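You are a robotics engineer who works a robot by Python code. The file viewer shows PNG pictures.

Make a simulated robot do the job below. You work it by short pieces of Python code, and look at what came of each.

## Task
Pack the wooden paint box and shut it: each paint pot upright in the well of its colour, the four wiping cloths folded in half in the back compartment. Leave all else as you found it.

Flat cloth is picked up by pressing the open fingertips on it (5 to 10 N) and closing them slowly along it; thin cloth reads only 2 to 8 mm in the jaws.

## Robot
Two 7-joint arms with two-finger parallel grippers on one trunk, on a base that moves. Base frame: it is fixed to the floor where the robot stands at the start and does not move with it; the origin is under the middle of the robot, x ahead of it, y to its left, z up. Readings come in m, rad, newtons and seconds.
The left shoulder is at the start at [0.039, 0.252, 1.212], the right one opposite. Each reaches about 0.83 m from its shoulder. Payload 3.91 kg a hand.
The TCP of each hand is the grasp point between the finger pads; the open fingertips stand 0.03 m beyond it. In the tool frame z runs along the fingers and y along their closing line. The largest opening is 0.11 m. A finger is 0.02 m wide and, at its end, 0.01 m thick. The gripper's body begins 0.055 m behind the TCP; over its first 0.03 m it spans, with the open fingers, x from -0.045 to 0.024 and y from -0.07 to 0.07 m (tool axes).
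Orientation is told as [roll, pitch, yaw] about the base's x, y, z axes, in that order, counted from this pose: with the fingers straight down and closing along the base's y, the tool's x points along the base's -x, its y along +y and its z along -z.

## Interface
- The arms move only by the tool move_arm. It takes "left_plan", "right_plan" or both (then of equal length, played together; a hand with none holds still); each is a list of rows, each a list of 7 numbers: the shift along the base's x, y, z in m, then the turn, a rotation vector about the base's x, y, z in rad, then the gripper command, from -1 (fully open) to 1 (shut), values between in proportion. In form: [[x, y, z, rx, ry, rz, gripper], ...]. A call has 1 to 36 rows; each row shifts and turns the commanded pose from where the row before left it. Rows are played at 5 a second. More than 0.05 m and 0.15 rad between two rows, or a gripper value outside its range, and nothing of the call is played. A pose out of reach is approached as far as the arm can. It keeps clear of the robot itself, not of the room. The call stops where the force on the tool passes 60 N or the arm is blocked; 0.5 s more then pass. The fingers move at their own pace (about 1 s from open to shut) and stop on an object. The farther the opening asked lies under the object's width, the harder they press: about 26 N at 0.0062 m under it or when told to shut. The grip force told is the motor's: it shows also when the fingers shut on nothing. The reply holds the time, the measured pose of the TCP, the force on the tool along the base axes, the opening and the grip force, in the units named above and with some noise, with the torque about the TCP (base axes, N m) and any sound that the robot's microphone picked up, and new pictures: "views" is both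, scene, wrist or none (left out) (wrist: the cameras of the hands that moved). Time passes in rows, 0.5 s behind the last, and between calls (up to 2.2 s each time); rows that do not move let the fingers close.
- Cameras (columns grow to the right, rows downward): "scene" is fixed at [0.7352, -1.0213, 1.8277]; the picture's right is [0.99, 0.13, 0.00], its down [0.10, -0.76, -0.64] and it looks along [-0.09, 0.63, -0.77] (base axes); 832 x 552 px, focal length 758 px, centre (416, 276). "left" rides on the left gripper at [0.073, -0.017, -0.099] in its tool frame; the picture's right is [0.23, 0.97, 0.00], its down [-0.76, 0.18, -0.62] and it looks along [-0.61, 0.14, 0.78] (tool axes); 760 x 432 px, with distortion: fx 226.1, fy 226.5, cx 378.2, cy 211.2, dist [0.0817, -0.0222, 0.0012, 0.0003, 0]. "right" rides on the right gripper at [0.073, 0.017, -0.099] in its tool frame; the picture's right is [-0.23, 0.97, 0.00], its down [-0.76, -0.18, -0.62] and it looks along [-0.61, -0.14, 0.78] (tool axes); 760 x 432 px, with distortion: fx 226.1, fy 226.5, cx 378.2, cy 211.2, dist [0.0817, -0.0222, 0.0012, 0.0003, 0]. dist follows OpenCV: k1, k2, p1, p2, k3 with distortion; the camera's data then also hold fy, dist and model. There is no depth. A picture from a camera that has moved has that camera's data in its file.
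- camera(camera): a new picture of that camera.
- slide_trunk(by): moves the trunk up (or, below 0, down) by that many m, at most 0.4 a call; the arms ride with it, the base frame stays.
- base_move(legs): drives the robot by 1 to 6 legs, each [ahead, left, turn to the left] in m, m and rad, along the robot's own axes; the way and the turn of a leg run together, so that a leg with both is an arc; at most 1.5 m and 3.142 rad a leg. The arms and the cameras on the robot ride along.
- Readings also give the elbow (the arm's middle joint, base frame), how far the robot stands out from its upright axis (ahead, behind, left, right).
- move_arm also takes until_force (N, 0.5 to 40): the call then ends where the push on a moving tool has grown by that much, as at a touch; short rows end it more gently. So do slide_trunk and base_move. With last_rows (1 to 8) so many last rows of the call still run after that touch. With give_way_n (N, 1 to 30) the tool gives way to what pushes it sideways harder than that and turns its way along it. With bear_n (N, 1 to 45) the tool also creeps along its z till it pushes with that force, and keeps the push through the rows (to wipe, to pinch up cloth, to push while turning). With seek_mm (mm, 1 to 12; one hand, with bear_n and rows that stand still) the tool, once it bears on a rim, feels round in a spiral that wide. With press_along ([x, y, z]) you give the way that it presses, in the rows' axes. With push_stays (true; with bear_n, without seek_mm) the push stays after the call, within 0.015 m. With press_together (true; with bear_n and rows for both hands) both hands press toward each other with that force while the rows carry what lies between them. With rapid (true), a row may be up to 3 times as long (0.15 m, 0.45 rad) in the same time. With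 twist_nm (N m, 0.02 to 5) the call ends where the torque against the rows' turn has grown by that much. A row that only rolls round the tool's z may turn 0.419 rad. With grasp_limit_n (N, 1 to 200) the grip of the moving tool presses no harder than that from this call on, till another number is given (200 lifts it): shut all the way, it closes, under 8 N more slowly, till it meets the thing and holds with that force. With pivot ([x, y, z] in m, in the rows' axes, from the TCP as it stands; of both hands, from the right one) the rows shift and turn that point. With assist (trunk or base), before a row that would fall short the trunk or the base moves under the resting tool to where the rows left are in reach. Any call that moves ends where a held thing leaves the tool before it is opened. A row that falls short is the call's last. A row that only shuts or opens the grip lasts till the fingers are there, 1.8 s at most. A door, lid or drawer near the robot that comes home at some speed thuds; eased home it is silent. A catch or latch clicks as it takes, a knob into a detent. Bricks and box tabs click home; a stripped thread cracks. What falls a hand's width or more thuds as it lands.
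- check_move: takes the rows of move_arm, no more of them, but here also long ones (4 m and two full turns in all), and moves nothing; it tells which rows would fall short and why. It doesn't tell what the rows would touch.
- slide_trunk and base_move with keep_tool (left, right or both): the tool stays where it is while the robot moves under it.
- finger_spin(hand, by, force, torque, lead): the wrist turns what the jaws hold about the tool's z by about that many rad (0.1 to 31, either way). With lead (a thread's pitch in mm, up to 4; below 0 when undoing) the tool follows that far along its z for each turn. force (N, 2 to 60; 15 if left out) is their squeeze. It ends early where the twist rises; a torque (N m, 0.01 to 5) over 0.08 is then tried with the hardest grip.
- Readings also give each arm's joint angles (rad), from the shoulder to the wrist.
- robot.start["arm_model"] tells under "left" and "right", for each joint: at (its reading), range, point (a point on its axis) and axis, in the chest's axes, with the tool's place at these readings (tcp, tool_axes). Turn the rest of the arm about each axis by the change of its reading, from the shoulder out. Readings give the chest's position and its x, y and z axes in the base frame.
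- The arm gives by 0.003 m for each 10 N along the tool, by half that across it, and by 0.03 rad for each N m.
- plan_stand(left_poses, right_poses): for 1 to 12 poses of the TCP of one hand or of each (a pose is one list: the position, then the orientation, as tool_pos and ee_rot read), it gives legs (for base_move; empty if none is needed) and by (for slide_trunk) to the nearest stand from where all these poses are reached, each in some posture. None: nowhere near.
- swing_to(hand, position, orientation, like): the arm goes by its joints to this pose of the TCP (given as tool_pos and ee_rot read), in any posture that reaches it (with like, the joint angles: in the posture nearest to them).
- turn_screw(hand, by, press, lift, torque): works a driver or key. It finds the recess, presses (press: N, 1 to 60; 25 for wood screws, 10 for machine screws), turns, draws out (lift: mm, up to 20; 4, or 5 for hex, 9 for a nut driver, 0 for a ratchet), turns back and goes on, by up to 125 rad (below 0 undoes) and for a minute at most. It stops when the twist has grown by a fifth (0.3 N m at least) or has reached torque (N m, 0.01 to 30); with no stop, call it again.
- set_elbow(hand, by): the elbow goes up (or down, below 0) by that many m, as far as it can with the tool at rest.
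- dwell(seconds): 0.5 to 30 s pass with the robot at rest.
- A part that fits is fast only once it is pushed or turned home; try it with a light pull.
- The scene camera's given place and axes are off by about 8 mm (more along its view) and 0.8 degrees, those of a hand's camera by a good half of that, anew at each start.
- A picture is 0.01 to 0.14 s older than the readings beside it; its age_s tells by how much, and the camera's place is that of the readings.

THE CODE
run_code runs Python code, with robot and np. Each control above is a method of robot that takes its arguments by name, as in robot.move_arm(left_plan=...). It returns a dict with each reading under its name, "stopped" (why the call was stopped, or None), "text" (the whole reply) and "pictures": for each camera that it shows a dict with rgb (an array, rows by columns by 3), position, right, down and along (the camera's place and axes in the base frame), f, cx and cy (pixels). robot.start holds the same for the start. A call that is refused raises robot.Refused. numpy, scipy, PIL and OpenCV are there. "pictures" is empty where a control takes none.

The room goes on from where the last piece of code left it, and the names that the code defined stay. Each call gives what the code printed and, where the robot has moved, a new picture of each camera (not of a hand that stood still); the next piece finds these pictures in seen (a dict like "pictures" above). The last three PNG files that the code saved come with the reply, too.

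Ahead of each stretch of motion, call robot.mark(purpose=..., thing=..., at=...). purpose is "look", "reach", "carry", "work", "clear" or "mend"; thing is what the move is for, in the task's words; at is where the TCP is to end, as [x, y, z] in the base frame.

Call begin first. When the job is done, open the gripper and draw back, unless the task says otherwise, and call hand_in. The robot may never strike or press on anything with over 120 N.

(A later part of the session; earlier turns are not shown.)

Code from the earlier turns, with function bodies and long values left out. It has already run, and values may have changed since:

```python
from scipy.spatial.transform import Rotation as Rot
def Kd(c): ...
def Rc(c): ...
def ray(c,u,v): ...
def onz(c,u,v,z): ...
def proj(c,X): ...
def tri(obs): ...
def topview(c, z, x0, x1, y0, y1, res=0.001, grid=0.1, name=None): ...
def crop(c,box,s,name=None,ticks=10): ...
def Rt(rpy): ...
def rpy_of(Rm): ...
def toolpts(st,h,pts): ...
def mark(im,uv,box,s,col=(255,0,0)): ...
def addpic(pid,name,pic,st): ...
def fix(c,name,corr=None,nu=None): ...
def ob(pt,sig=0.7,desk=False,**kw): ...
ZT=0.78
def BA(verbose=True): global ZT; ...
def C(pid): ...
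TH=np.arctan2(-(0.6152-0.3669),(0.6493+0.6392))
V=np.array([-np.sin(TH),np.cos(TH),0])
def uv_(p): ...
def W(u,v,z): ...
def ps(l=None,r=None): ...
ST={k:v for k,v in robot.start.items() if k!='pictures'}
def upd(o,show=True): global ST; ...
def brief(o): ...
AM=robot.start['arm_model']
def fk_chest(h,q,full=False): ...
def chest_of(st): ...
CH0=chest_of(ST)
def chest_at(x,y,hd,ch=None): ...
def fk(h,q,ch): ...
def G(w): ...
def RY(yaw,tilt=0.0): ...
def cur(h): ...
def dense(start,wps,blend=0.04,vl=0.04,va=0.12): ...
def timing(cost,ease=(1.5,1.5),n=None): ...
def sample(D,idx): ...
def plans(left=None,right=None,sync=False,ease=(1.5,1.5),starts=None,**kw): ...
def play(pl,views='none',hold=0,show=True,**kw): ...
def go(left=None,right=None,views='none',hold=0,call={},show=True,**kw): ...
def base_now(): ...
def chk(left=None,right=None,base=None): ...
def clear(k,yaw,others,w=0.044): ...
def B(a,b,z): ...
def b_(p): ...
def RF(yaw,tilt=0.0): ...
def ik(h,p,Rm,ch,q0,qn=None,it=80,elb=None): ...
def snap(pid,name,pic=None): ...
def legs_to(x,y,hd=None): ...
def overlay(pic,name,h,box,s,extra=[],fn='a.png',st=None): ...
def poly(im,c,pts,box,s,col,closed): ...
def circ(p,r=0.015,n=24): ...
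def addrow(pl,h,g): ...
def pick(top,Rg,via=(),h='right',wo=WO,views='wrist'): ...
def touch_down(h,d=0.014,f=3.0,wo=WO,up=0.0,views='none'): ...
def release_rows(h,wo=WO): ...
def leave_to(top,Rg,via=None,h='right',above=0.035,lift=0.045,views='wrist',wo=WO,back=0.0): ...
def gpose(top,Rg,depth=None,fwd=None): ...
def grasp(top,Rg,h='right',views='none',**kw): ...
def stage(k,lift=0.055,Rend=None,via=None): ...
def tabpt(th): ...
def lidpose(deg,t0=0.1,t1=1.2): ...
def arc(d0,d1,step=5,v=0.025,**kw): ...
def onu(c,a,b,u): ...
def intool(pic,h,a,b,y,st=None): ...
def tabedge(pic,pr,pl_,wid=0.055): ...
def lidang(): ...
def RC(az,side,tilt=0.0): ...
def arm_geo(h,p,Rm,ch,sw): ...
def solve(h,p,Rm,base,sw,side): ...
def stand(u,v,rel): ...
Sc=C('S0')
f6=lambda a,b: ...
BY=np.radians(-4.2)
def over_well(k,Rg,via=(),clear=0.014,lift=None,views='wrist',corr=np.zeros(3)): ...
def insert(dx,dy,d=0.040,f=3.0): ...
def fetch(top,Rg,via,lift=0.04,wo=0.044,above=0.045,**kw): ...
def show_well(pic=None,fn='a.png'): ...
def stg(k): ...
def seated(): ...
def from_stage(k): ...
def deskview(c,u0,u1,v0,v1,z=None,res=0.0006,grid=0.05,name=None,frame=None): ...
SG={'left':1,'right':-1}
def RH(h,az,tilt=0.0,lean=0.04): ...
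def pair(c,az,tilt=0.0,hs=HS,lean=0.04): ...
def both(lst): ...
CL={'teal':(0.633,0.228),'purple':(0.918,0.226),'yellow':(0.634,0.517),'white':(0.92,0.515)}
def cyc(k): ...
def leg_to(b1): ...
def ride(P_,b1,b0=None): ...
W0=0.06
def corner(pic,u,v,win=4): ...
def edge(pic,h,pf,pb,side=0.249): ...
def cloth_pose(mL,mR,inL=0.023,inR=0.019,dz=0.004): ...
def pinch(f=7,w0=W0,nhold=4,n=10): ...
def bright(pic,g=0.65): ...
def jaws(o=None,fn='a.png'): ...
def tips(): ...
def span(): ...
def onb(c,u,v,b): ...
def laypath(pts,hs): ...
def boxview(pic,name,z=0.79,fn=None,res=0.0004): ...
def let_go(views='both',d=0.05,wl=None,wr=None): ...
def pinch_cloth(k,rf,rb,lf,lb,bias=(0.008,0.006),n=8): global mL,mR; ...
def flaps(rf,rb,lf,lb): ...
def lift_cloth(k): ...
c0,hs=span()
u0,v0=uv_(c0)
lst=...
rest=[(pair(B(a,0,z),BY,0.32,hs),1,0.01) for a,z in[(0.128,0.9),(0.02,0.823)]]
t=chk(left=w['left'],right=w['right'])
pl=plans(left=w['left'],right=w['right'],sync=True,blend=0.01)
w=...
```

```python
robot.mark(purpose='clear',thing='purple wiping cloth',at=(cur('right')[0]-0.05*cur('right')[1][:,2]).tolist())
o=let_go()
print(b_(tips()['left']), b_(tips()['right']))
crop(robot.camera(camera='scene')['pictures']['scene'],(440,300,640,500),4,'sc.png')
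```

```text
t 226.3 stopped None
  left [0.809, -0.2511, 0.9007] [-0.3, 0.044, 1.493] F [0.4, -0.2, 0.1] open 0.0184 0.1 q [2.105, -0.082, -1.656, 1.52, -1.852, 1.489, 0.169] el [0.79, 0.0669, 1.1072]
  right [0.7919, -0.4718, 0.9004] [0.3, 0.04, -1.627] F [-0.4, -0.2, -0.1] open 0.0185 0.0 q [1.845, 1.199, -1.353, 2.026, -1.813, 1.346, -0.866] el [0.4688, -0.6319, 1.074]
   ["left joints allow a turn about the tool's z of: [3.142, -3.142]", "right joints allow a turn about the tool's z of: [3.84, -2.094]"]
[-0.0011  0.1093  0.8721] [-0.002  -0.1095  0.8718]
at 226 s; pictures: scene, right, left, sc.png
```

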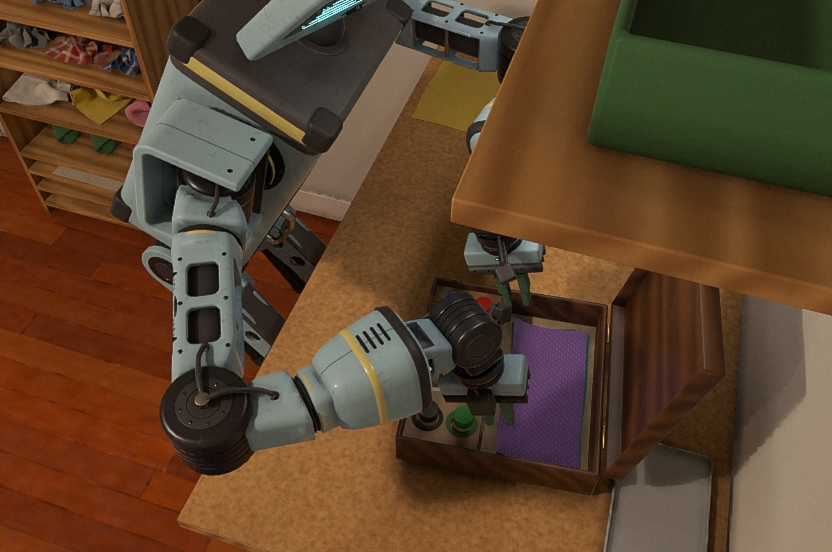

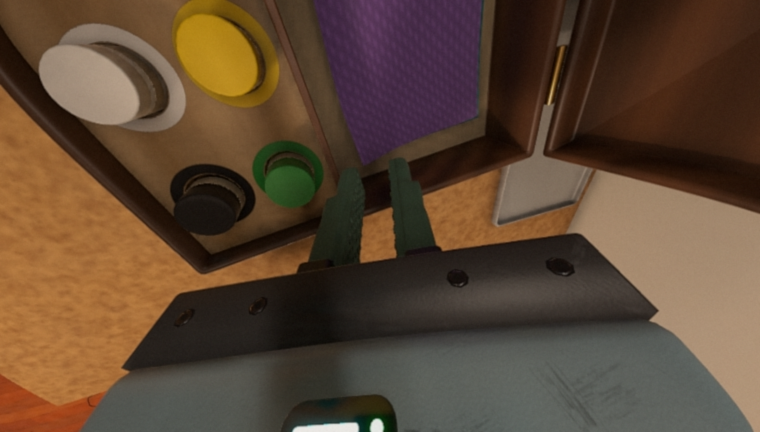

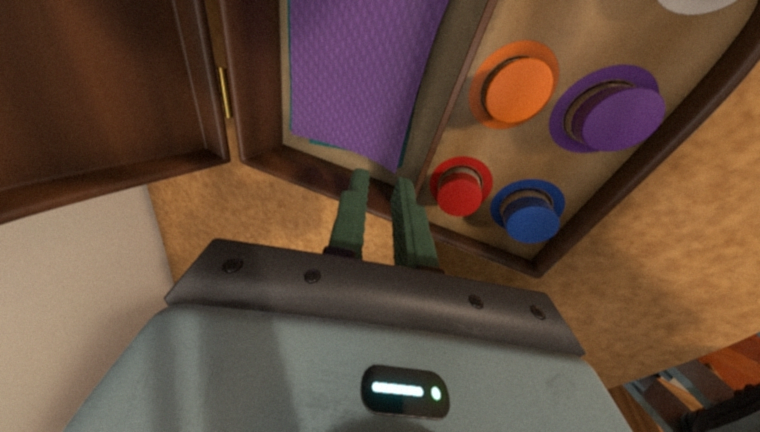

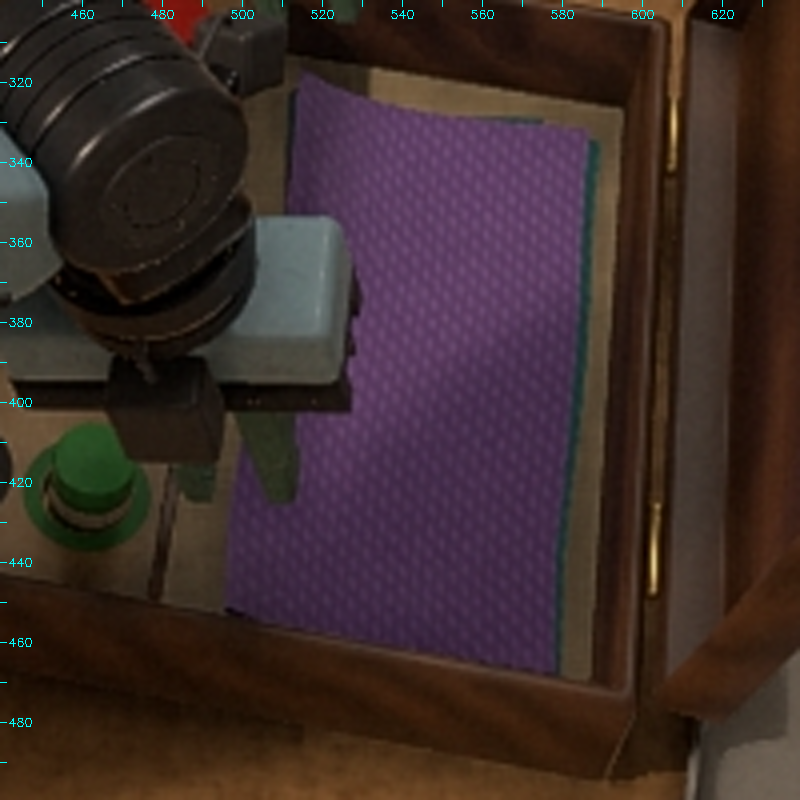

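```python
print({k:v for k,v in ST.items() if 'stand' in k or 'reach' in k or 'chest' in k or 'base' in k or 'trunk' in k})
pl_=robot.camera(camera='left')['pictures']['left']; pr_=robot.camera(camera='right')['pictures']['right']
crop(bright(pl_,0.7),(260,0,480,220),4,'l.png'); crop(bright(pr_,0.7),(290,0,510,220),4,'r.png')
```

```text
{'trunk travel left (down, up)': [-0.368, 0.146], 'stands out': [0.54, 0.3, 0.31, 0.62], 'chest position': [0.4129, -0.06, 1.1133], 'chest axes': [[0.8548, -0.1632, -0.4926], [0.1875, 0.9823, 0.0], [0.4838, -0.0924, 0.8703]]}
at 226 s; pictures: l.png, r.png
```

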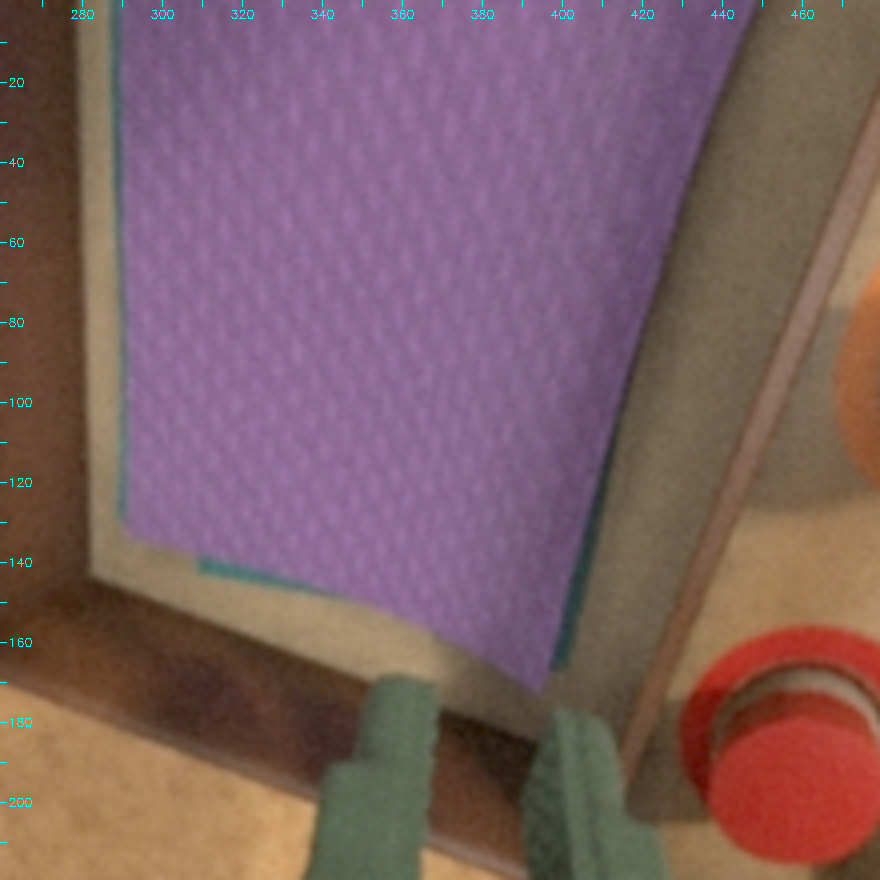

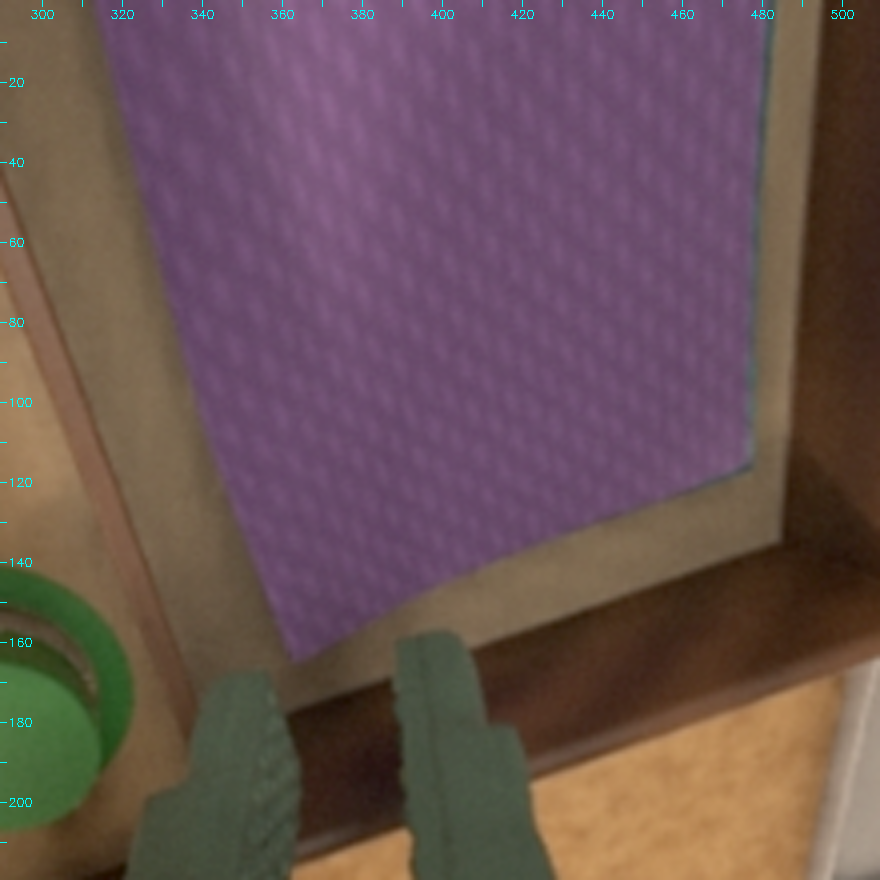

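```python
cl=fix(pl_,'left'); cr=fix(pr_,'right')
for nm,obs in [('left fold',[(cl,395,173),(Sc,515,317)]),('left hem',[(cl,291,134),(Sc,586.5,331.5)]),('right fold',[(cr,363,165),(Sc,496,451.5)]),('right hem',[(cr,476,116),(Sc,578,467)])]:
    X,r=tri(obs); print(nm,b_(X),r)
print(CH0, base_now(), uv_([*base_now()[:2],0]))
print(AM['left']['range'])
def rep(k,st,sw=(0,0.3,0.6)):
    u,v=CL[k]
    for z in (0.779,):
        Pp=pair(W(u,v,z),TH)
        for h in ['left','right']:
            for s in sw:
                r=solve(h,*Pp[h],stand(*st),s,-SG[h])
                if r is None: print(h,s,'none'); continue
                q,e,el,d=r
                print(k,st,h,'sw',s,'err %.4f'%e,'el',np.round(uv_(el),3),'d %.3f'%d,np.round(q,2))
rep('yellow',(0.26,0.17,0.5)); rep('white',(0.38,0.28,0.4))
```

```text
left fold [-0.0007  0.1286  0.8008] [0.0006, 0.0006]
left hem [0.1215 0.1338 0.7874] [0.0003, 0.0003]
right fold [ 0.0002 -0.1265  0.8067] [0.0006, 0.0006]
right hem [ 0.1209 -0.1214  0.7954] [0.001, 0.001]
(array([0.0528, 0.    , 1.1141]), array([[ 0.8706,  0.    ,  0.4919],
       [ 0.    ,  1.    ,  0.    ],
       [-0.4919,  0.    ,  0.8706]])) [ 0.361  -0.0514 -0.189 ] [0.3642 0.0178]
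[[-1.15192, 2.96706], [-0.40143, 2.56563], [-2.56563, 2.56563], [0.03491, 2.51327], [-2.86234, 2.86234], [-2.00713, 2.00713], [-3.00197, 3.00197]]
yellow (0.26, 0.17, 0.5) left sw 0 err 0.0000 el [0.343 0.722] d 0.491 [ 1.88  0.7  -1.59  1.59 -1.7   1.41 -1.18]
yellow (0.26, 0.17, 0.5) left sw 0.3 err 0.0000 el [0.335 0.708] d 0.491 [ 1.62  0.67 -1.2   1.59 -1.89  1.63 -1.22]
yellow (0.26, 0.17, 0.5) left sw 0.6 err 0.0000 el [0.336 0.679] d 0.491 [ 1.4   0.56 -0.86  1.59 -2.11  1.82 -1.32]
yellow (0.26, 0.17, 0.5) right sw 0 err 0.0000 el [0.742 0.118] d 0.474 [ 1.93  0.16 -1.71  1.67 -1.76  1.39  0.46]
yellow (0.26, 0.17, 0.5) right sw 0.3 err 0.0000 el [0.728 0.109] d 0.474 [ 1.71  0.17 -1.46  1.67 -1.95  1.61  0.4 ]
yellow (0.26, 0.17, 0.5) right sw 0.6 err 0.0000 el [0.697 0.109] d 0.474 [ 1.5   0.12 -1.22  1.67 -2.16  1.82  0.29]
white (0.38, 0.28, 0.4) left sw 0 err 0.0000 el [0.627 0.712] d 0.590 [ 1.92  0.24 -1.61  1.   -1.63  1.4  -1.2 ]
white (0.38, 0.28, 0.4) left sw 0.3 err 0.0000 el [0.621 0.706] d 0.590 [ 1.78  0.23 -1.32  1.   -1.88  1.55 -1.23]
white (0.38, 0.28, 0.4) left sw 0.6 err 0.0000 el [0.618 0.689] d 0.590 [ 1.65  0.17 -1.03  1.   -2.14  1.68 -1.29]
white (0.38, 0.28, 0.4) right sw 0 err 0.0000 el [0.871 0.1  ] d 0.510 [ 1.91  0.41 -1.64  1.5  -1.72  1.38 -0.06]
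white (0.38, 0.28, 0.4) right sw 0.3 err 0.0000 el [0.856 0.099] d 0.510 [ 1.7   0.39 -1.33  1.5  -1.93  1.59 -0.12]
white (0.38, 0.28, 0.4) right sw 0.6 err 0.0000 el [0.832 0.111] d 0.510 [ 1.51  0.32 -1.04  1.5  -2.15  1.78 -0.21]
at 226 s; pictures: none, as the robot has not moved
```

```python
def rpy_of(Rm):
    R0=np.diag([-1,1,-1.]); return Rot.from_matrix(Rm@R0.T).as_euler('xyz').tolist()
print(rpy_of(cur('left')[1]))
def stand_for(pairs):
    o=robot.plan_stand(left_poses=[[*P_['left'][0],*rpy_of(P_['left'][1])] for P_ in pairs],right_poses=[[*P_['right'][0],*rpy_of(P_['right'][1])] for P_ in pairs])
    return o
for k in ['yellow','white']:
    u,v=CL[k]
    o=stand_for([pair(W(u,v,0.779),TH),pair(W(u,v,0.87),TH)]); print(k,o['text'] if isinstance(o,dict) else o)
    if isinstance(o,dict) and o.get('legs'):
        b=base_now().copy()
        for a_,l_,t_ in o['legs']:
            if abs(t_)>1e-6:
                d=np.array([[np.sin(t_),-(1-np.cos(t_))],[1-np.cos(t_),np.sin(t_)]])/t_@np.array([a_,l_])
            else: d=np.array([a_,l_])
            c,s=np.cos(b[2]),np.sin(b[2]); b[:2]+=np.array([c*d[0]-s*d[1],s*d[0]+c*d[1]]); b[2]+=t_
        print(uv_([b[0],b[1],0]),b[2]-TH)
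def scan(k,us,vs,rels):
    u,v=CL[k]; res=[]
    for ub in us:
        for vb in vs:
            for rel in rels:
                st=stand(ub,vb,rel); ch=chest_at(*st); ok=True; ev=-9; dm=0; ah=9
                for z in (0.779,0.87):
                    Pp=pair(W(u,v,z),TH)
                    for h in SG:
                        g=arm_geo(h,*Pp[h],ch,0.0)
                        if g is None or g[1]>0.615: ok=False;break
                        dm=max(dm,g[1]); ah=min(ah,(Pp[h][0][:2]-st[:2])@[np.cos(st[2]),np.sin(st[2])])
                        if h=='left': ev=max(ev,uv_(g[0])[1])
                    if not ok: break
                if ok and ah>0.30: res.append((round(ev,3),round(ub,2),round(vb,2),round(rel,2),round(dm,3),round(ah,3)))
    return sorted(res)
for k in ['yellow','white']:
    r=scan(k,np.arange(0.24,0.39,0.02),np.arange(0.0,0.36,0.02),np.arange(0,0.81,0.1))
    print(k,len(r))
    for rel in np.arange(0,0.81,0.1):
        print('  ',[tuple(map(float,x)) for x in r if abs(x[3]-rel)<0.01][:3])
```

```text
[-0.29999999999999993, 0.04400000000000004, 1.4930000000000003]
yellow legs: [[0.0, 0.225, 0.0]]
by: 0.1
[0.3639 0.2428] 0.0013711043352171715
white legs: [[0.0, 0.3, 0.0], [0.0, 0.0, 0.262]]
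by: -0.1
[0.3638 0.3178] 0.26337110433521715
yellow 959
   [(0.701, 0.32, 0.12, 0.0, 0.597, 0.314), (0.704, 0.3, 0.12, 0.0, 0.606, 0.334), (0.706, 0.28, 0.12, 0.0, 0.615, 0.354)]
   [(0.662, 0.36, 0.08, 0.1, 0.604, 0.306), (0.667, 0.34, 0.08, 0.1, 0.61, 0.326), (0.683, 0.36, 0.1, 0.1, 0.585, 0.304)]
   [(0.647, 0.38, 0.06, 0.2, 0.601, 0.319), (0.651, 0.36, 0.06, 0.2, 0.606, 0.338), (0.653, 0.34, 0.06, 0.2, 0.611, 0.358)]
   [(0.632, 0.38, 0.04, 0.3, 0.603, 0.352), (0.634, 0.36, 0.04, 0.3, 0.607, 0.371), (0.635, 0.34, 0.04, 0.3, 0.612, 0.39)]
   [(0.613, 0.34, 0.02, 0.4, 0.612, 0.423), (0.613, 0.36, 0.02, 0.4, 0.608, 0.405), (0.613, 0.38, 0.02, 0.4, 0.604, 0.386)]
   [(0.582, 0.32, 0.0, 0.5, 0.614, 0.473), (0.583, 0.26, 0.02, 0.5, 0.611, 0.516), (0.585, 0.34, 0.0, 0.5, 0.61, 0.455)]
   [(0.539, 0.26, 0.0, 0.6, 0.607, 0.541), (0.549, 0.24, 0.02, 0.6, 0.61, 0.546), (0.551, 0.28, 0.0, 0.6, 0.601, 0.524)]
   [(0.537, 0.3, 0.0, 0.7, 0.601, 0.52), (0.548, 0.28, 0.02, 0.7, 0.603, 0.523), (0.548, 0.32, 0.0, 0.7, 0.587, 0.505)]
   [(0.52, 0.32, 0.0, 0.8, 0.611, 0.513), (0.531, 0.3, 0.02, 0.8, 0.613, 0.513), (0.532, 0.34, 0.0, 0.8, 0.597, 0.5)]
white 92
   [(0.793, 0.38, 0.28, 0.0, 0.609, 0.54), (0.795, 0.36, 0.3, 0.0, 0.613, 0.56), (0.806, 0.34, 0.34, 0.0, 0.608, 0.58)]
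   [(0.755, 0.38, 0.24, 0.1, 0.611, 0.554), (0.756, 0.36, 0.26, 0.1, 0.613, 0.572), (0.764, 0.32, 0.32, 0.1, 0.61, 0.606)]
   [(0.704, 0.3, 0.3, 0.2, 0.614, 0.629), (0.709, 0.38, 0.2, 0.2, 0.614, 0.571), (0.71, 0.36, 0.22, 0.2, 0.614, 0.586)]
   [(0.663, 0.34, 0.22, 0.3, 0.615, 0.61), (0.67, 0.36, 0.2, 0.3, 0.603, 0.597), (0.672, 0.38, 0.18, 0.3, 0.604, 0.583)]
   [(0.643, 0.38, 0.18, 0.4, 0.613, 0.586), (0.661, 0.38, 0.2, 0.4, 0.607, 0.579), (0.678, 0.38, 0.22, 0.4, 0.602, 0.571)]
   [(0.703, 0.38, 0.3, 0.5, 0.613, 0.526), (0.716, 0.38, 0.32, 0.5, 0.611, 0.516), (0.727, 0.38, 0.34, 0.5, 0.609, 0.507)]
   []
   []
   []
at 226 s; pictures: scene
```

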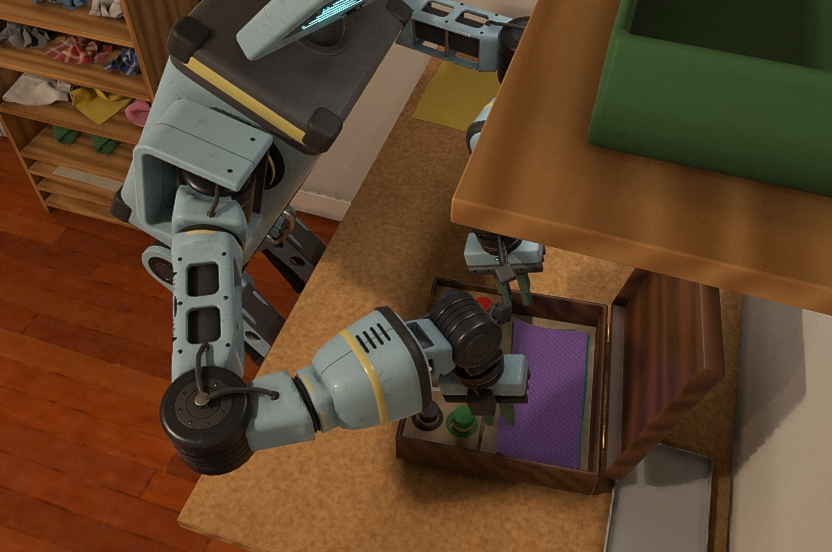

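```python
def legs_end(legs):
    b=base_now().copy()
    for a_,l_,t_ in legs:
        d=np.array([[np.sin(t_),-(1-np.cos(t_))],[1-np.cos(t_),np.sin(t_)]])/t_@np.array([a_,l_]) if abs(t_)>1e-6 else np.array([a_,l_])
        c,s=np.cos(b[2]),np.sin(b[2]); b[:2]+=np.array([c*d[0]-s*d[1],s*d[0]+c*d[1]]); b[2]+=t_
    return np.round([*uv_([b[0],b[1],0]),b[2]-TH],3)
# probe which stands the planner takes as free: far poses that pin the stand
for st in [(0.345,0.04,0.55),(0.364,0.018,0.52),(0.37,0.2,0.33)]:
    b=stand(*st); Rz=Rot.from_euler('z',b[2]).as_matrix(); L_=[];R_=[]
    for az in(-0.3,0.5,1.3):
        for h,lst in(('left',L_),('right',R_)):
            s=SG[h]; p=np.array([b[0],b[1],0])+Rz@np.array([0.07+0.56*np.cos(az),s*(0.252+0.56*np.sin(az)),0.86])
            lst.append([*p,0,0,b[2]+s*az])
    o=robot.plan_stand(left_poses=L_,right_poses=R_); print(st,o['text'].replace('\n',' '), legs_end(o['legs']) if o.get('legs') else None)
for k,st in[('yellow',(0.345,0.04,0.55)),('white',(0.37,0.2,0.33))]:
    u,v=CL[k]
    w=both([(pair(W(u,v,0.865),TH),G(W0),0.03),(pair(W(u,v,0.777),TH),G(W0),0.03),(pair(W(u,v,0.84),TH),1,0.03),(pair(W(u,v-0.02,0.96),TH,0.1),1,0.03)])
    print(k,chk(left=w['left'],right=w['right'],base=stand(*st)))
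    rep(k,st,sw=(-0.15,0.15))
```

```text
(0.345, 0.04, 0.55) legs: [[-0.075, 0.0, 0.0], [0.0, 0.0, 0.524]] by: -0.1 [0.289 0.018 0.525]
(0.364, 0.018, 0.52) legs: None by: None None
(0.37, 0.2, 0.33) legs: [[0.0, 0.225, 0.0], [0.0, 0.0, 0.262]] by: -0.1 [0.364 0.243 0.263]
yellow every row is in reach
yellow (0.345, 0.04, 0.55) left sw -0.15 err 0.0000 el [0.336 0.619] d 0.506 [ 1.98  0.92 -1.74  1.52 -1.58  1.32 -1.52]
yellow (0.345, 0.04, 0.55) left sw 0.15 err 0.0000 el [0.327 0.61 ] d 0.506 [ 1.66  0.9  -1.26  1.52 -1.78  1.53 -1.54]
yellow (0.345, 0.04, 0.55) right sw -0.15 err 0.0000 el [0.742 0.123] d 0.560 [ 2.   -0.27 -1.82  1.21 -1.58  1.3   0.47]
yellow (0.345, 0.04, 0.55) right sw 0.15 err 0.0000 el [0.74  0.115] d 0.560 [ 1.84 -0.24 -1.61  1.21 -1.82  1.47  0.45]
white every row is in reach
white (0.37, 0.2, 0.33) left sw -0.15 err 0.0000 el [0.62 0.66] d 0.599 [ 1.98  0.4  -1.73  0.93 -1.49  1.34 -1.38]
white (0.37, 0.2, 0.33) left sw 0.15 err 0.0000 el [0.615 0.658] d 0.599 [ 1.84  0.4  -1.41  0.93 -1.75  1.48 -1.38]
white (0.37, 0.2, 0.33) right sw -0.15 err 0.0000 el [0.823 0.116] d 0.589 [ 1.99  0.01 -1.78  1.01 -1.53  1.3  -0.23]
white (0.37, 0.2, 0.33) right sw 0.15 err 0.0000 el [0.818 0.112] d 0.589 [ 1.86  0.02 -1.52  1.01 -1.78  1.45 -0.24]
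at 226 s; pictures: scene
```

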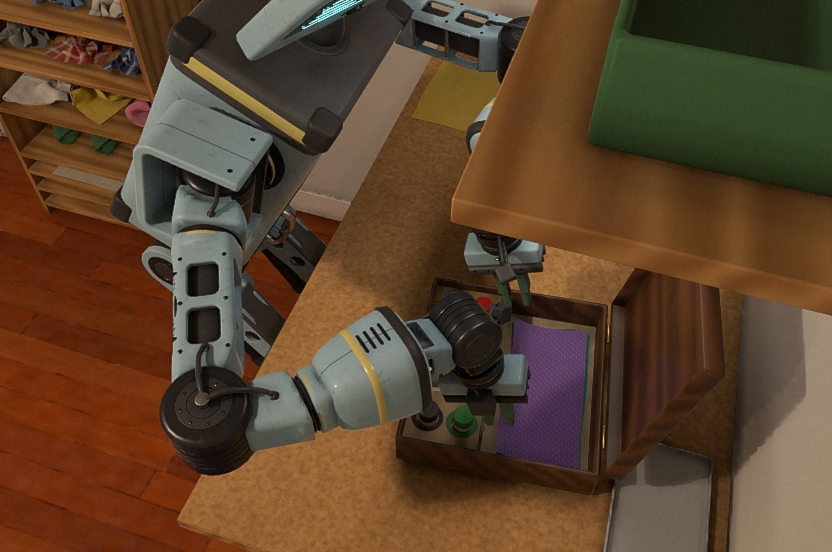

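```python
STY=(0.29,0.07,0.5); STW=(0.364,0.215,0.27)
for k,st in[('yellow',STY),('white',STW)]:
    u,v=CL[k]
    w=both([(pair(W(u,v,0.865),TH),G(W0),0.03),(pair(W(u,v,0.777),TH),G(W0),0.03),(pair(W(u,v,0.84),TH),1,0.03),(pair(W(u,v-0.02,0.96),TH,0.1),1,0.03)])
    print(k,chk(left=w['left'],right=w['right'],base=stand(*st)))
    rep(k,st,sw=(-0.15,0.15))
b1=stand(*STY); Hy=pair(W(*CL['yellow'],0.865),TH); Pr=ride(Hy,b1)
print({h:uv_(Pr[h][0]) for h in SG})
w=both([(pair(B(-0.012,0.02,0.892),BY,0.26),G(0.025),0.02),(pair(B(-0.02,0.16,0.905),BY-0.08,0.15),G(0.04),0.04),(pair(W(0.83,0.12,0.895),TH-0.25,0.04),G(W0),0.045),(Pr,G(W0),0.04)])
print(uv_(B(-0.02,0.16,0.9)),uv_(B(0,0.154,0.9)))
print(chk(left=w['left'],right=w['right']))
pl=plans(left=w['left'],right=w['right'],sync=True); print(len(pl['left']), leg_to(b1))
# hand spacing along the way
pp={h:cur(h)[0]+np.cumsum(np.array(pl[h])[:,:3],0) for h in SG}
print(np.round(np.linalg.norm(pp['left']-pp['right'],axis=1),3)); print(np.round([b_(p) for p in pp['right']],3))
```

```text
yellow every row is in reach
yellow (0.29, 0.07, 0.5) left sw -0.15 err 0.0000 el [0.335 0.641] d 0.517 [ 1.99  0.84 -1.74  1.46 -1.57  1.32 -1.45]
yellow (0.29, 0.07, 0.5) left sw 0.15 err 0.0000 el [0.326 0.634] d 0.517 [ 1.71  0.83 -1.31  1.46 -1.78  1.52 -1.47]
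yellow (0.29, 0.07, 0.5) right sw -0.15 err 0.0000 el [0.712 0.114] d 0.555 [ 2.01 -0.18 -1.81  1.24 -1.59  1.29  0.37]
yellow (0.29, 0.07, 0.5) right sw 0.15 err 0.0000 el [0.709 0.105] d 0.555 [ 1.84 -0.16 -1.59  1.24 -1.82  1.47  0.34]
white every row is in reach
white (0.364, 0.215, 0.27) left sw -0.15 err 0.0000 el [0.624 0.684] d 0.586 [ 1.98  0.49 -1.74  1.04 -1.5   1.33 -1.3 ]
white (0.364, 0.215, 0.27) left sw 0.15 err 0.0000 el [0.617 0.682] d 0.586 [ 1.82  0.49 -1.4   1.04 -1.75  1.48 -1.31]
white (0.364, 0.215, 0.27) right sw -0.15 err 0.0000 el [0.803 0.124] d 0.597 [ 1.99 -0.05 -1.78  0.94 -1.52  1.31 -0.3 ]
white (0.364, 0.215, 0.27) right sw 0.15 err 0.0000 el [0.799 0.119] d 0.597 [ 1.86 -0.04 -1.52  0.94 -1.78  1.45 -0.31]
{'left': array([0.9309, 0.3392]), 'right': array([0.8293, 0.1526])}
[ 0.8262 -0.0456] [ 0.8468 -0.0492]
every row is in reach
14 [-0.059560273948590654, 0.06965846831313827, 0.4986288956647828]
[0.22  0.215 0.212 0.212 0.212 0.212 0.211 0.21  0.211 0.211 0.211 0.211 0.212 0.212]
[[-0.013 -0.106  0.905]
 [-0.017 -0.092  0.915]
 [-0.022 -0.061  0.923]
 [-0.026 -0.022  0.927]
 [-0.029  0.018  0.931]
 [-0.032  0.058  0.933]
 [-0.034  0.103  0.932]
 [-0.035  0.148  0.929]
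 [-0.035  0.193  0.927]
 [-0.031  0.236  0.922]
 [-0.021  0.273  0.914]
 [-0.009  0.31   0.906]
 [ 0.002  0.344  0.898]
 [ 0.006  0.357  0.895]]
at 226 s; pictures: scene
```

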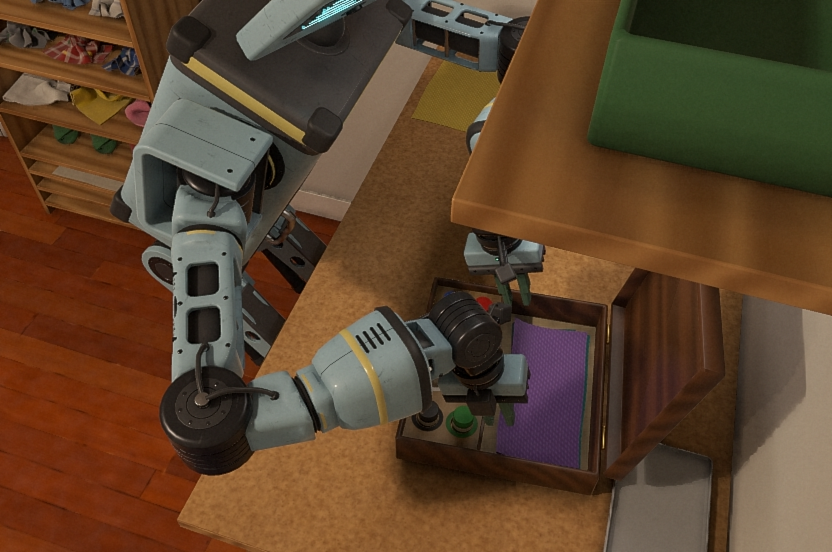

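```python
robot.mark(purpose='reach',thing='yellow wiping cloth',at=Hy['right'][0].tolist())
o=play(pl,'none')
if not o['stopped'] and uv_(ST['left_elbow'] if 'left_elbow' in ST else [0,0,0])[1]<0.7:
    o=upd(robot.base_move(legs=[leg_to(b1)]))
print(uv_([*base_now()[:2],0]),base_now()[2]-TH,{h:uv_(tips()[h]) for h in SG})
print([k for k in ST if 'elbow' in k])
for c in ['left','right']:
    p=robot.camera(camera=c)['pictures'][c]; crop(p,(180,40,600,280),2,f'h_{c}.png')
```

```text
t 229.6 stopped None
  left [0.9781, 0.1567, 0.8947] [-0.002, 0.042, 0.876] F [0.4, -0.1, 0.2] open 0.0601 0.0 q [2.053, 0.869, -1.585, 1.513, -1.548, 1.524, -1.433] el [0.7549, 0.3699, 1.097]
  right [0.8439, -0.0067, 0.8949] [0.003, 0.032, -2.264] F [-0.5, -0.3, 0.2] open 0.0601 0.1 q [1.936, -0.155, -1.452, 1.293, -1.765, 1.637, 0.363] el [0.7129, -0.291, 1.0612]
   ["left joints allow a turn about the tool's z of: [1.571, -4.363]", "right joints allow a turn about the tool's z of: [2.793, -3.316]"]
t 231.5 stopped None
  left [0.7437, 0.4905, 0.8947] [-0.002, 0.04, 1.373] F [0.5, 0.2, 0.2] open 0.0601 0.1 q [2.053, 0.869, -1.585, 1.517, -1.55, 1.524, -1.429] el [0.4442, 0.573, 1.0969]
  right [0.7034, 0.2825, 0.8947] [0.002, 0.04, -1.766] F [0.0, -0.3, 0.0] open 0.0601 0.1 q [1.934, -0.148, -1.45, 1.306, -1.768, 1.632, 0.367] el [0.7241, -0.0312, 1.06]
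[0.289  0.0729] 0.49837110433521714 {'left': array([0.6375, 0.6212]), 'right': array([0.6373, 0.4117])}
['left_elbow', 'right_elbow']
at 231 s; pictures: scene, right, left, h_left.png, h_right.png
```

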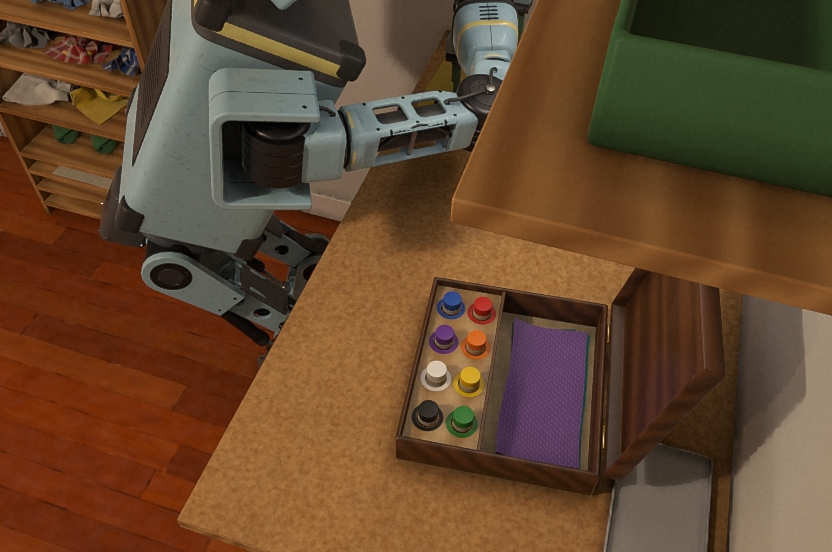

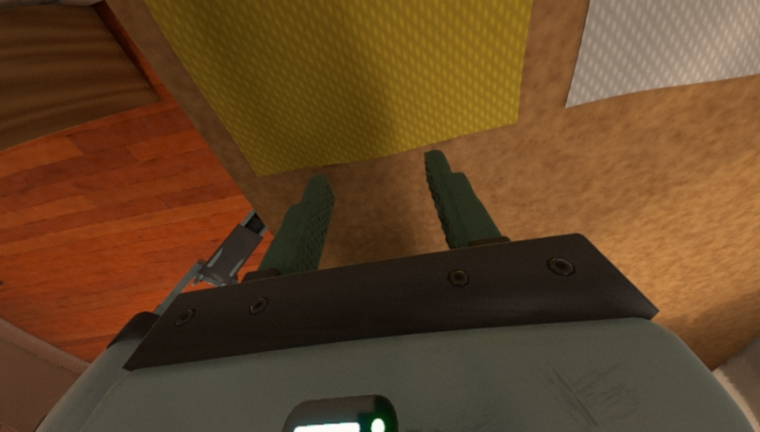

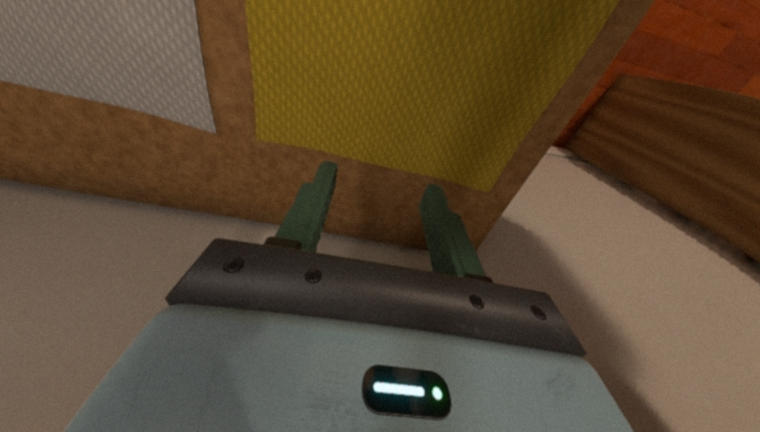

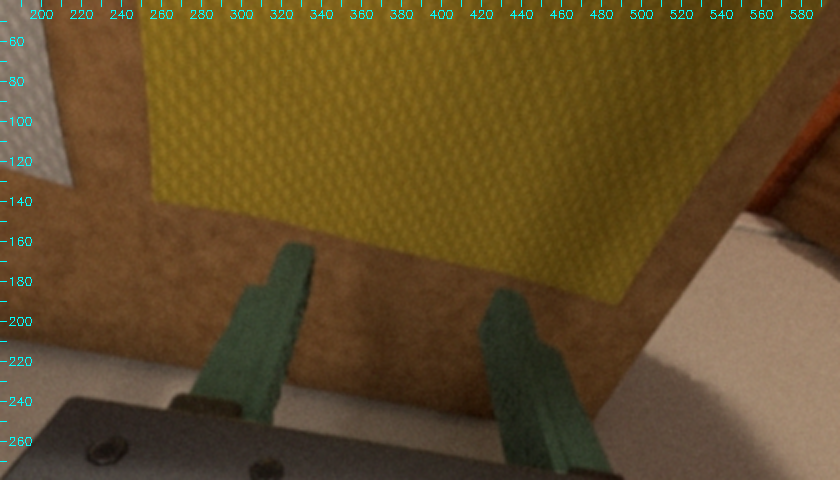

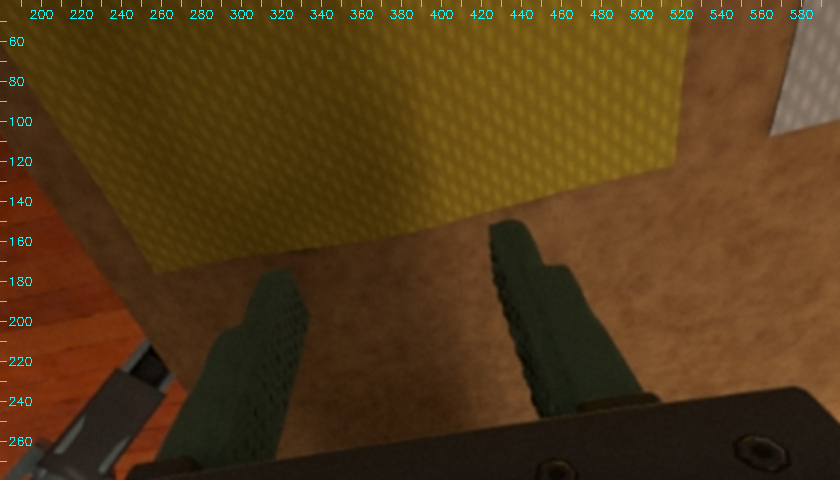

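```python
pr=robot.camera(camera='right')['pictures']['right']; plf=robot.camera(camera='left')['pictures']['left']
a=edge(pr,'right',(258,176),(517,121.5)); b=edge(plf,'left',(489,191.5),(256,140))
print(np.linalg.norm(a-b), uv_(ST['left_elbow']))
# also the white cloth's near corners
print('white R front',uv_(onz(fix(pr,'right'),564.5,107,ZT+0.002)),'white L front',uv_(onz(fix(plf,'left'),216,133,ZT+0.002)))
# wall foot
print('wall',[uv_(onz(fix(plf,'left'),*p,ZT)) for p in[(180,210),(320,233),(470,250)]])
```

```text
right [257.1509 176.4427] [516.0231 121.7745] at ZT [0.5069 0.3969] [0.7561 0.3929] len 0.2492 z 0.7811 mid [0.6315 0.3949] dir -0.9226949311590704
left [488.3849 191.946 ] [255.7514 140.0262] at ZT [0.5068 0.6484] [0.7524 0.6456] len 0.2457 z 0.7780 mid [0.6293 0.6484] dir -0.6640043907753903
0.2534702110812952 [0.3278 0.6467]
white R front [0.792  0.3955] white L front [0.7866 0.6474]
wall [array([0.8434, 0.7527]), array([0.6852, 0.7544]), array([0.4832, 0.739 ])]
at 231 s; pictures: none, as the robot has not moved
```

```python
o=pinch_cloth('yellow',(258,176),(517,121.5),(489,191.5),(256,140))
print({h:(uv_(tips()[h]),tips()[h][2]) for h in SG})
```

```text
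right [257.2045 176.8795] [515.693  122.0615] at ZT [0.5067 0.3964] [0.7558 0.3927] len 0.2491 z 0.7811 mid [0.6313 0.3946] dir -0.8590058011786675
left [487.2378 192.0222] [255.4561 139.8489] at ZT [0.508  0.6488] [0.7527 0.6455] len 0.2448 z 0.7772 mid [0.6299 0.6489] dir -0.7766976369457266
span 0.21422115970845337
t 242.2 stopped None
  left [0.7424, 0.4936, 0.8094] [0.0, 0.037, 1.377] F [-1.4, 0.3, 7.8] open 0.0121 24.1 q [1.901, 0.838, -1.611, 1.45, -1.635, 1.377, -1.452] el [0.4489, 0.5669, 1.0599]
  right [0.7057, 0.2836, 0.8138] [0.003, 0.038, -1.764] F [2.3, -0.2, 6.3] open 0.0067 5.1 q [1.817, -0.157, -1.552, 1.232, -1.854, 1.506, 0.321] el [0.714, -0.0311, 1.0201]
   ["left joints allow a turn about the tool's z of: [1.396, -4.363]", "right joints allow a turn about the tool's z of: [2.793, -3.316]"]
{'left': (array([0.6356, 0.6241]), np.float64(0.7794205326574056)), 'right': (array([0.6394, 0.4132]), np.float64(0.783821792296146))}
at 242 s; pictures: scene, right, left
```

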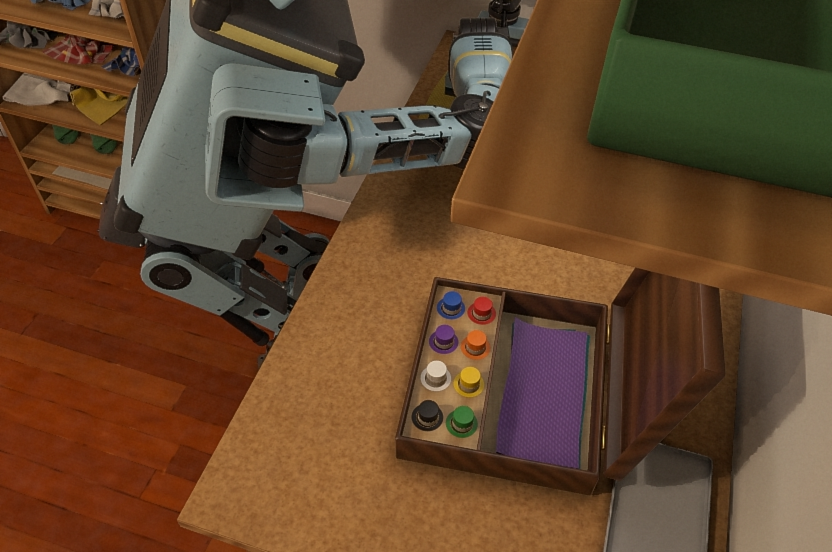

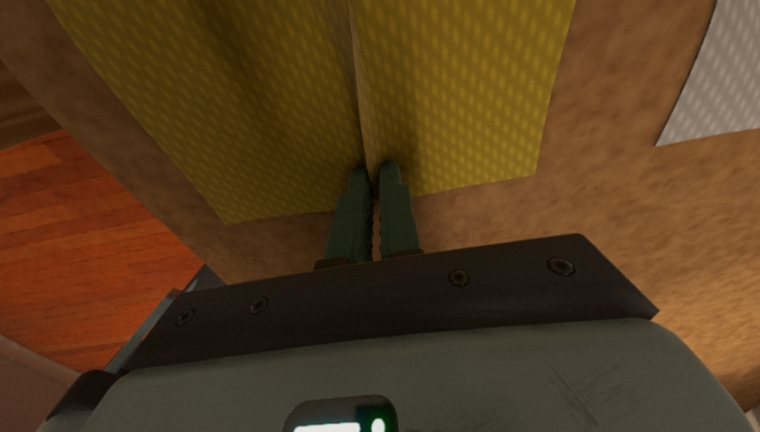

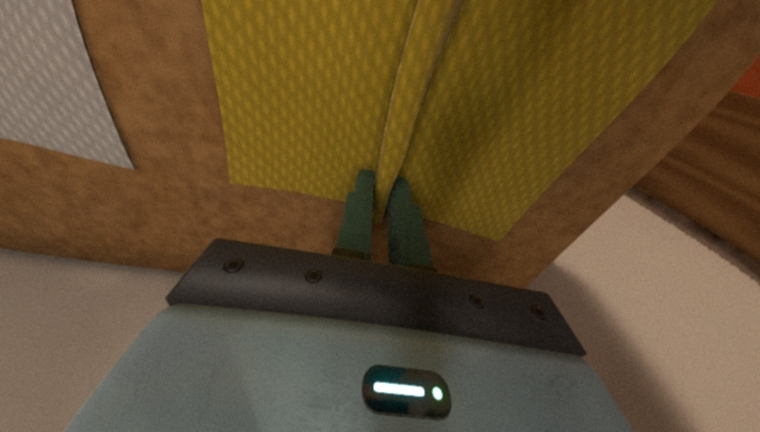

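```python
flaps((224,225),(535,175),(500,240),(230,182))
for c in ['left','right']:
    p=robot.camera(camera=c)['pictures'][c]; crop(bright(p,0.7),(200,100,560,280),3,f'h_{c}.png')
```

```text
right front 0.1149 back 0.0956 mid 0.628213908209831
left front 0.1088 back 0.0973 mid 0.6308299200474907
at 242 s; pictures: h_left.png, h_right.png
```

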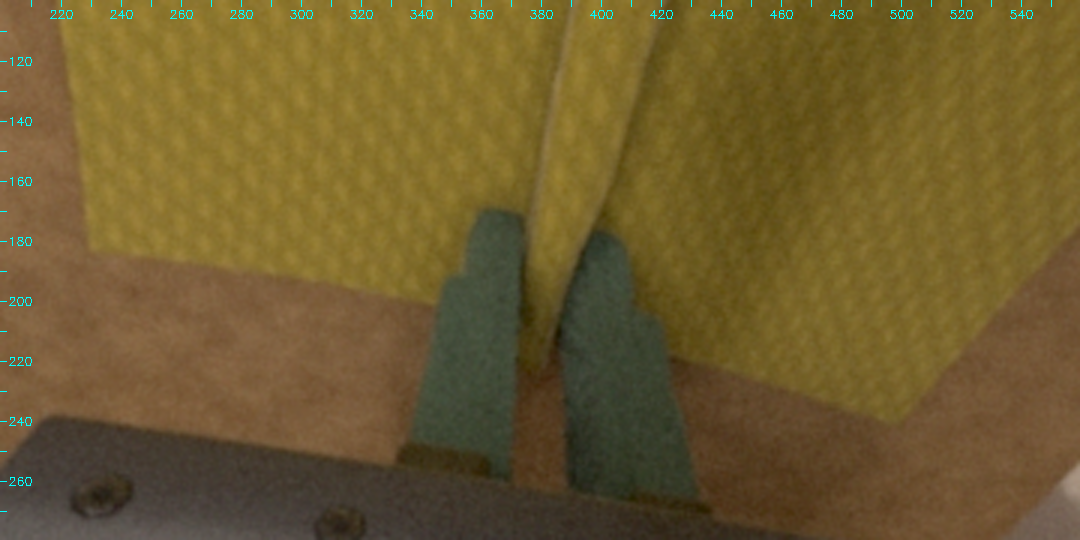

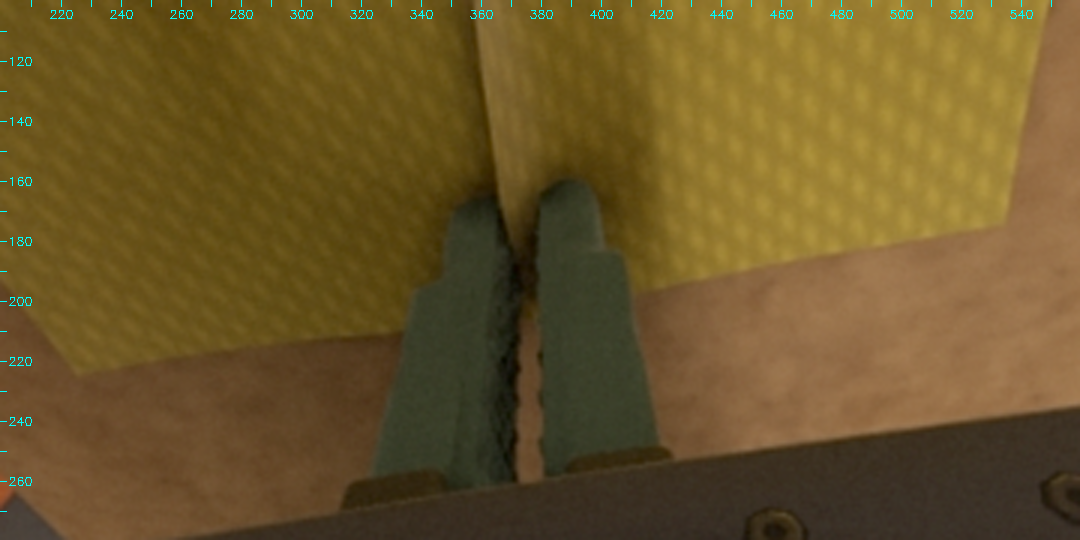

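```python
jaws()
print(ST['left_opening'],ST['right_opening'])
pr=robot.camera(camera='right')['pictures']['right']; plf=robot.camera(camera='left')['pictures']['left']
for h,pic in(('right',pr),('left',plf)):
    c=fix(pic,h); t=tips()[h]
    print(h,[np.round(proj(c,t+[0,0,dz]+SG[h]*V*dv),1) for dz,dv in[(0,0),(0.02,0),(0,0.02),(0.01,0.02),(0.02,0.02),(0.02,-0.01),(0.02,-0.04)]])
```

```text
0.0121 0.0067
right [array([[377.2, 177.6]]), array([[377. , 194.8]]), array([[384. , 203.3]]), array([[384.3, 212.2]]), array([[384.6, 222. ]]), array([[372.6, 179.1]]), array([[356.4, 120.8]])]
left [array([[379. , 187.1]]), array([[379. , 203.8]]), array([[372.8, 210. ]]), array([[372.5, 218.4]]), array([[372.2, 227.8]]), array([[382.9, 190.2]]), array([[397. , 140.8]])]
at 242 s; pictures: a.png
```

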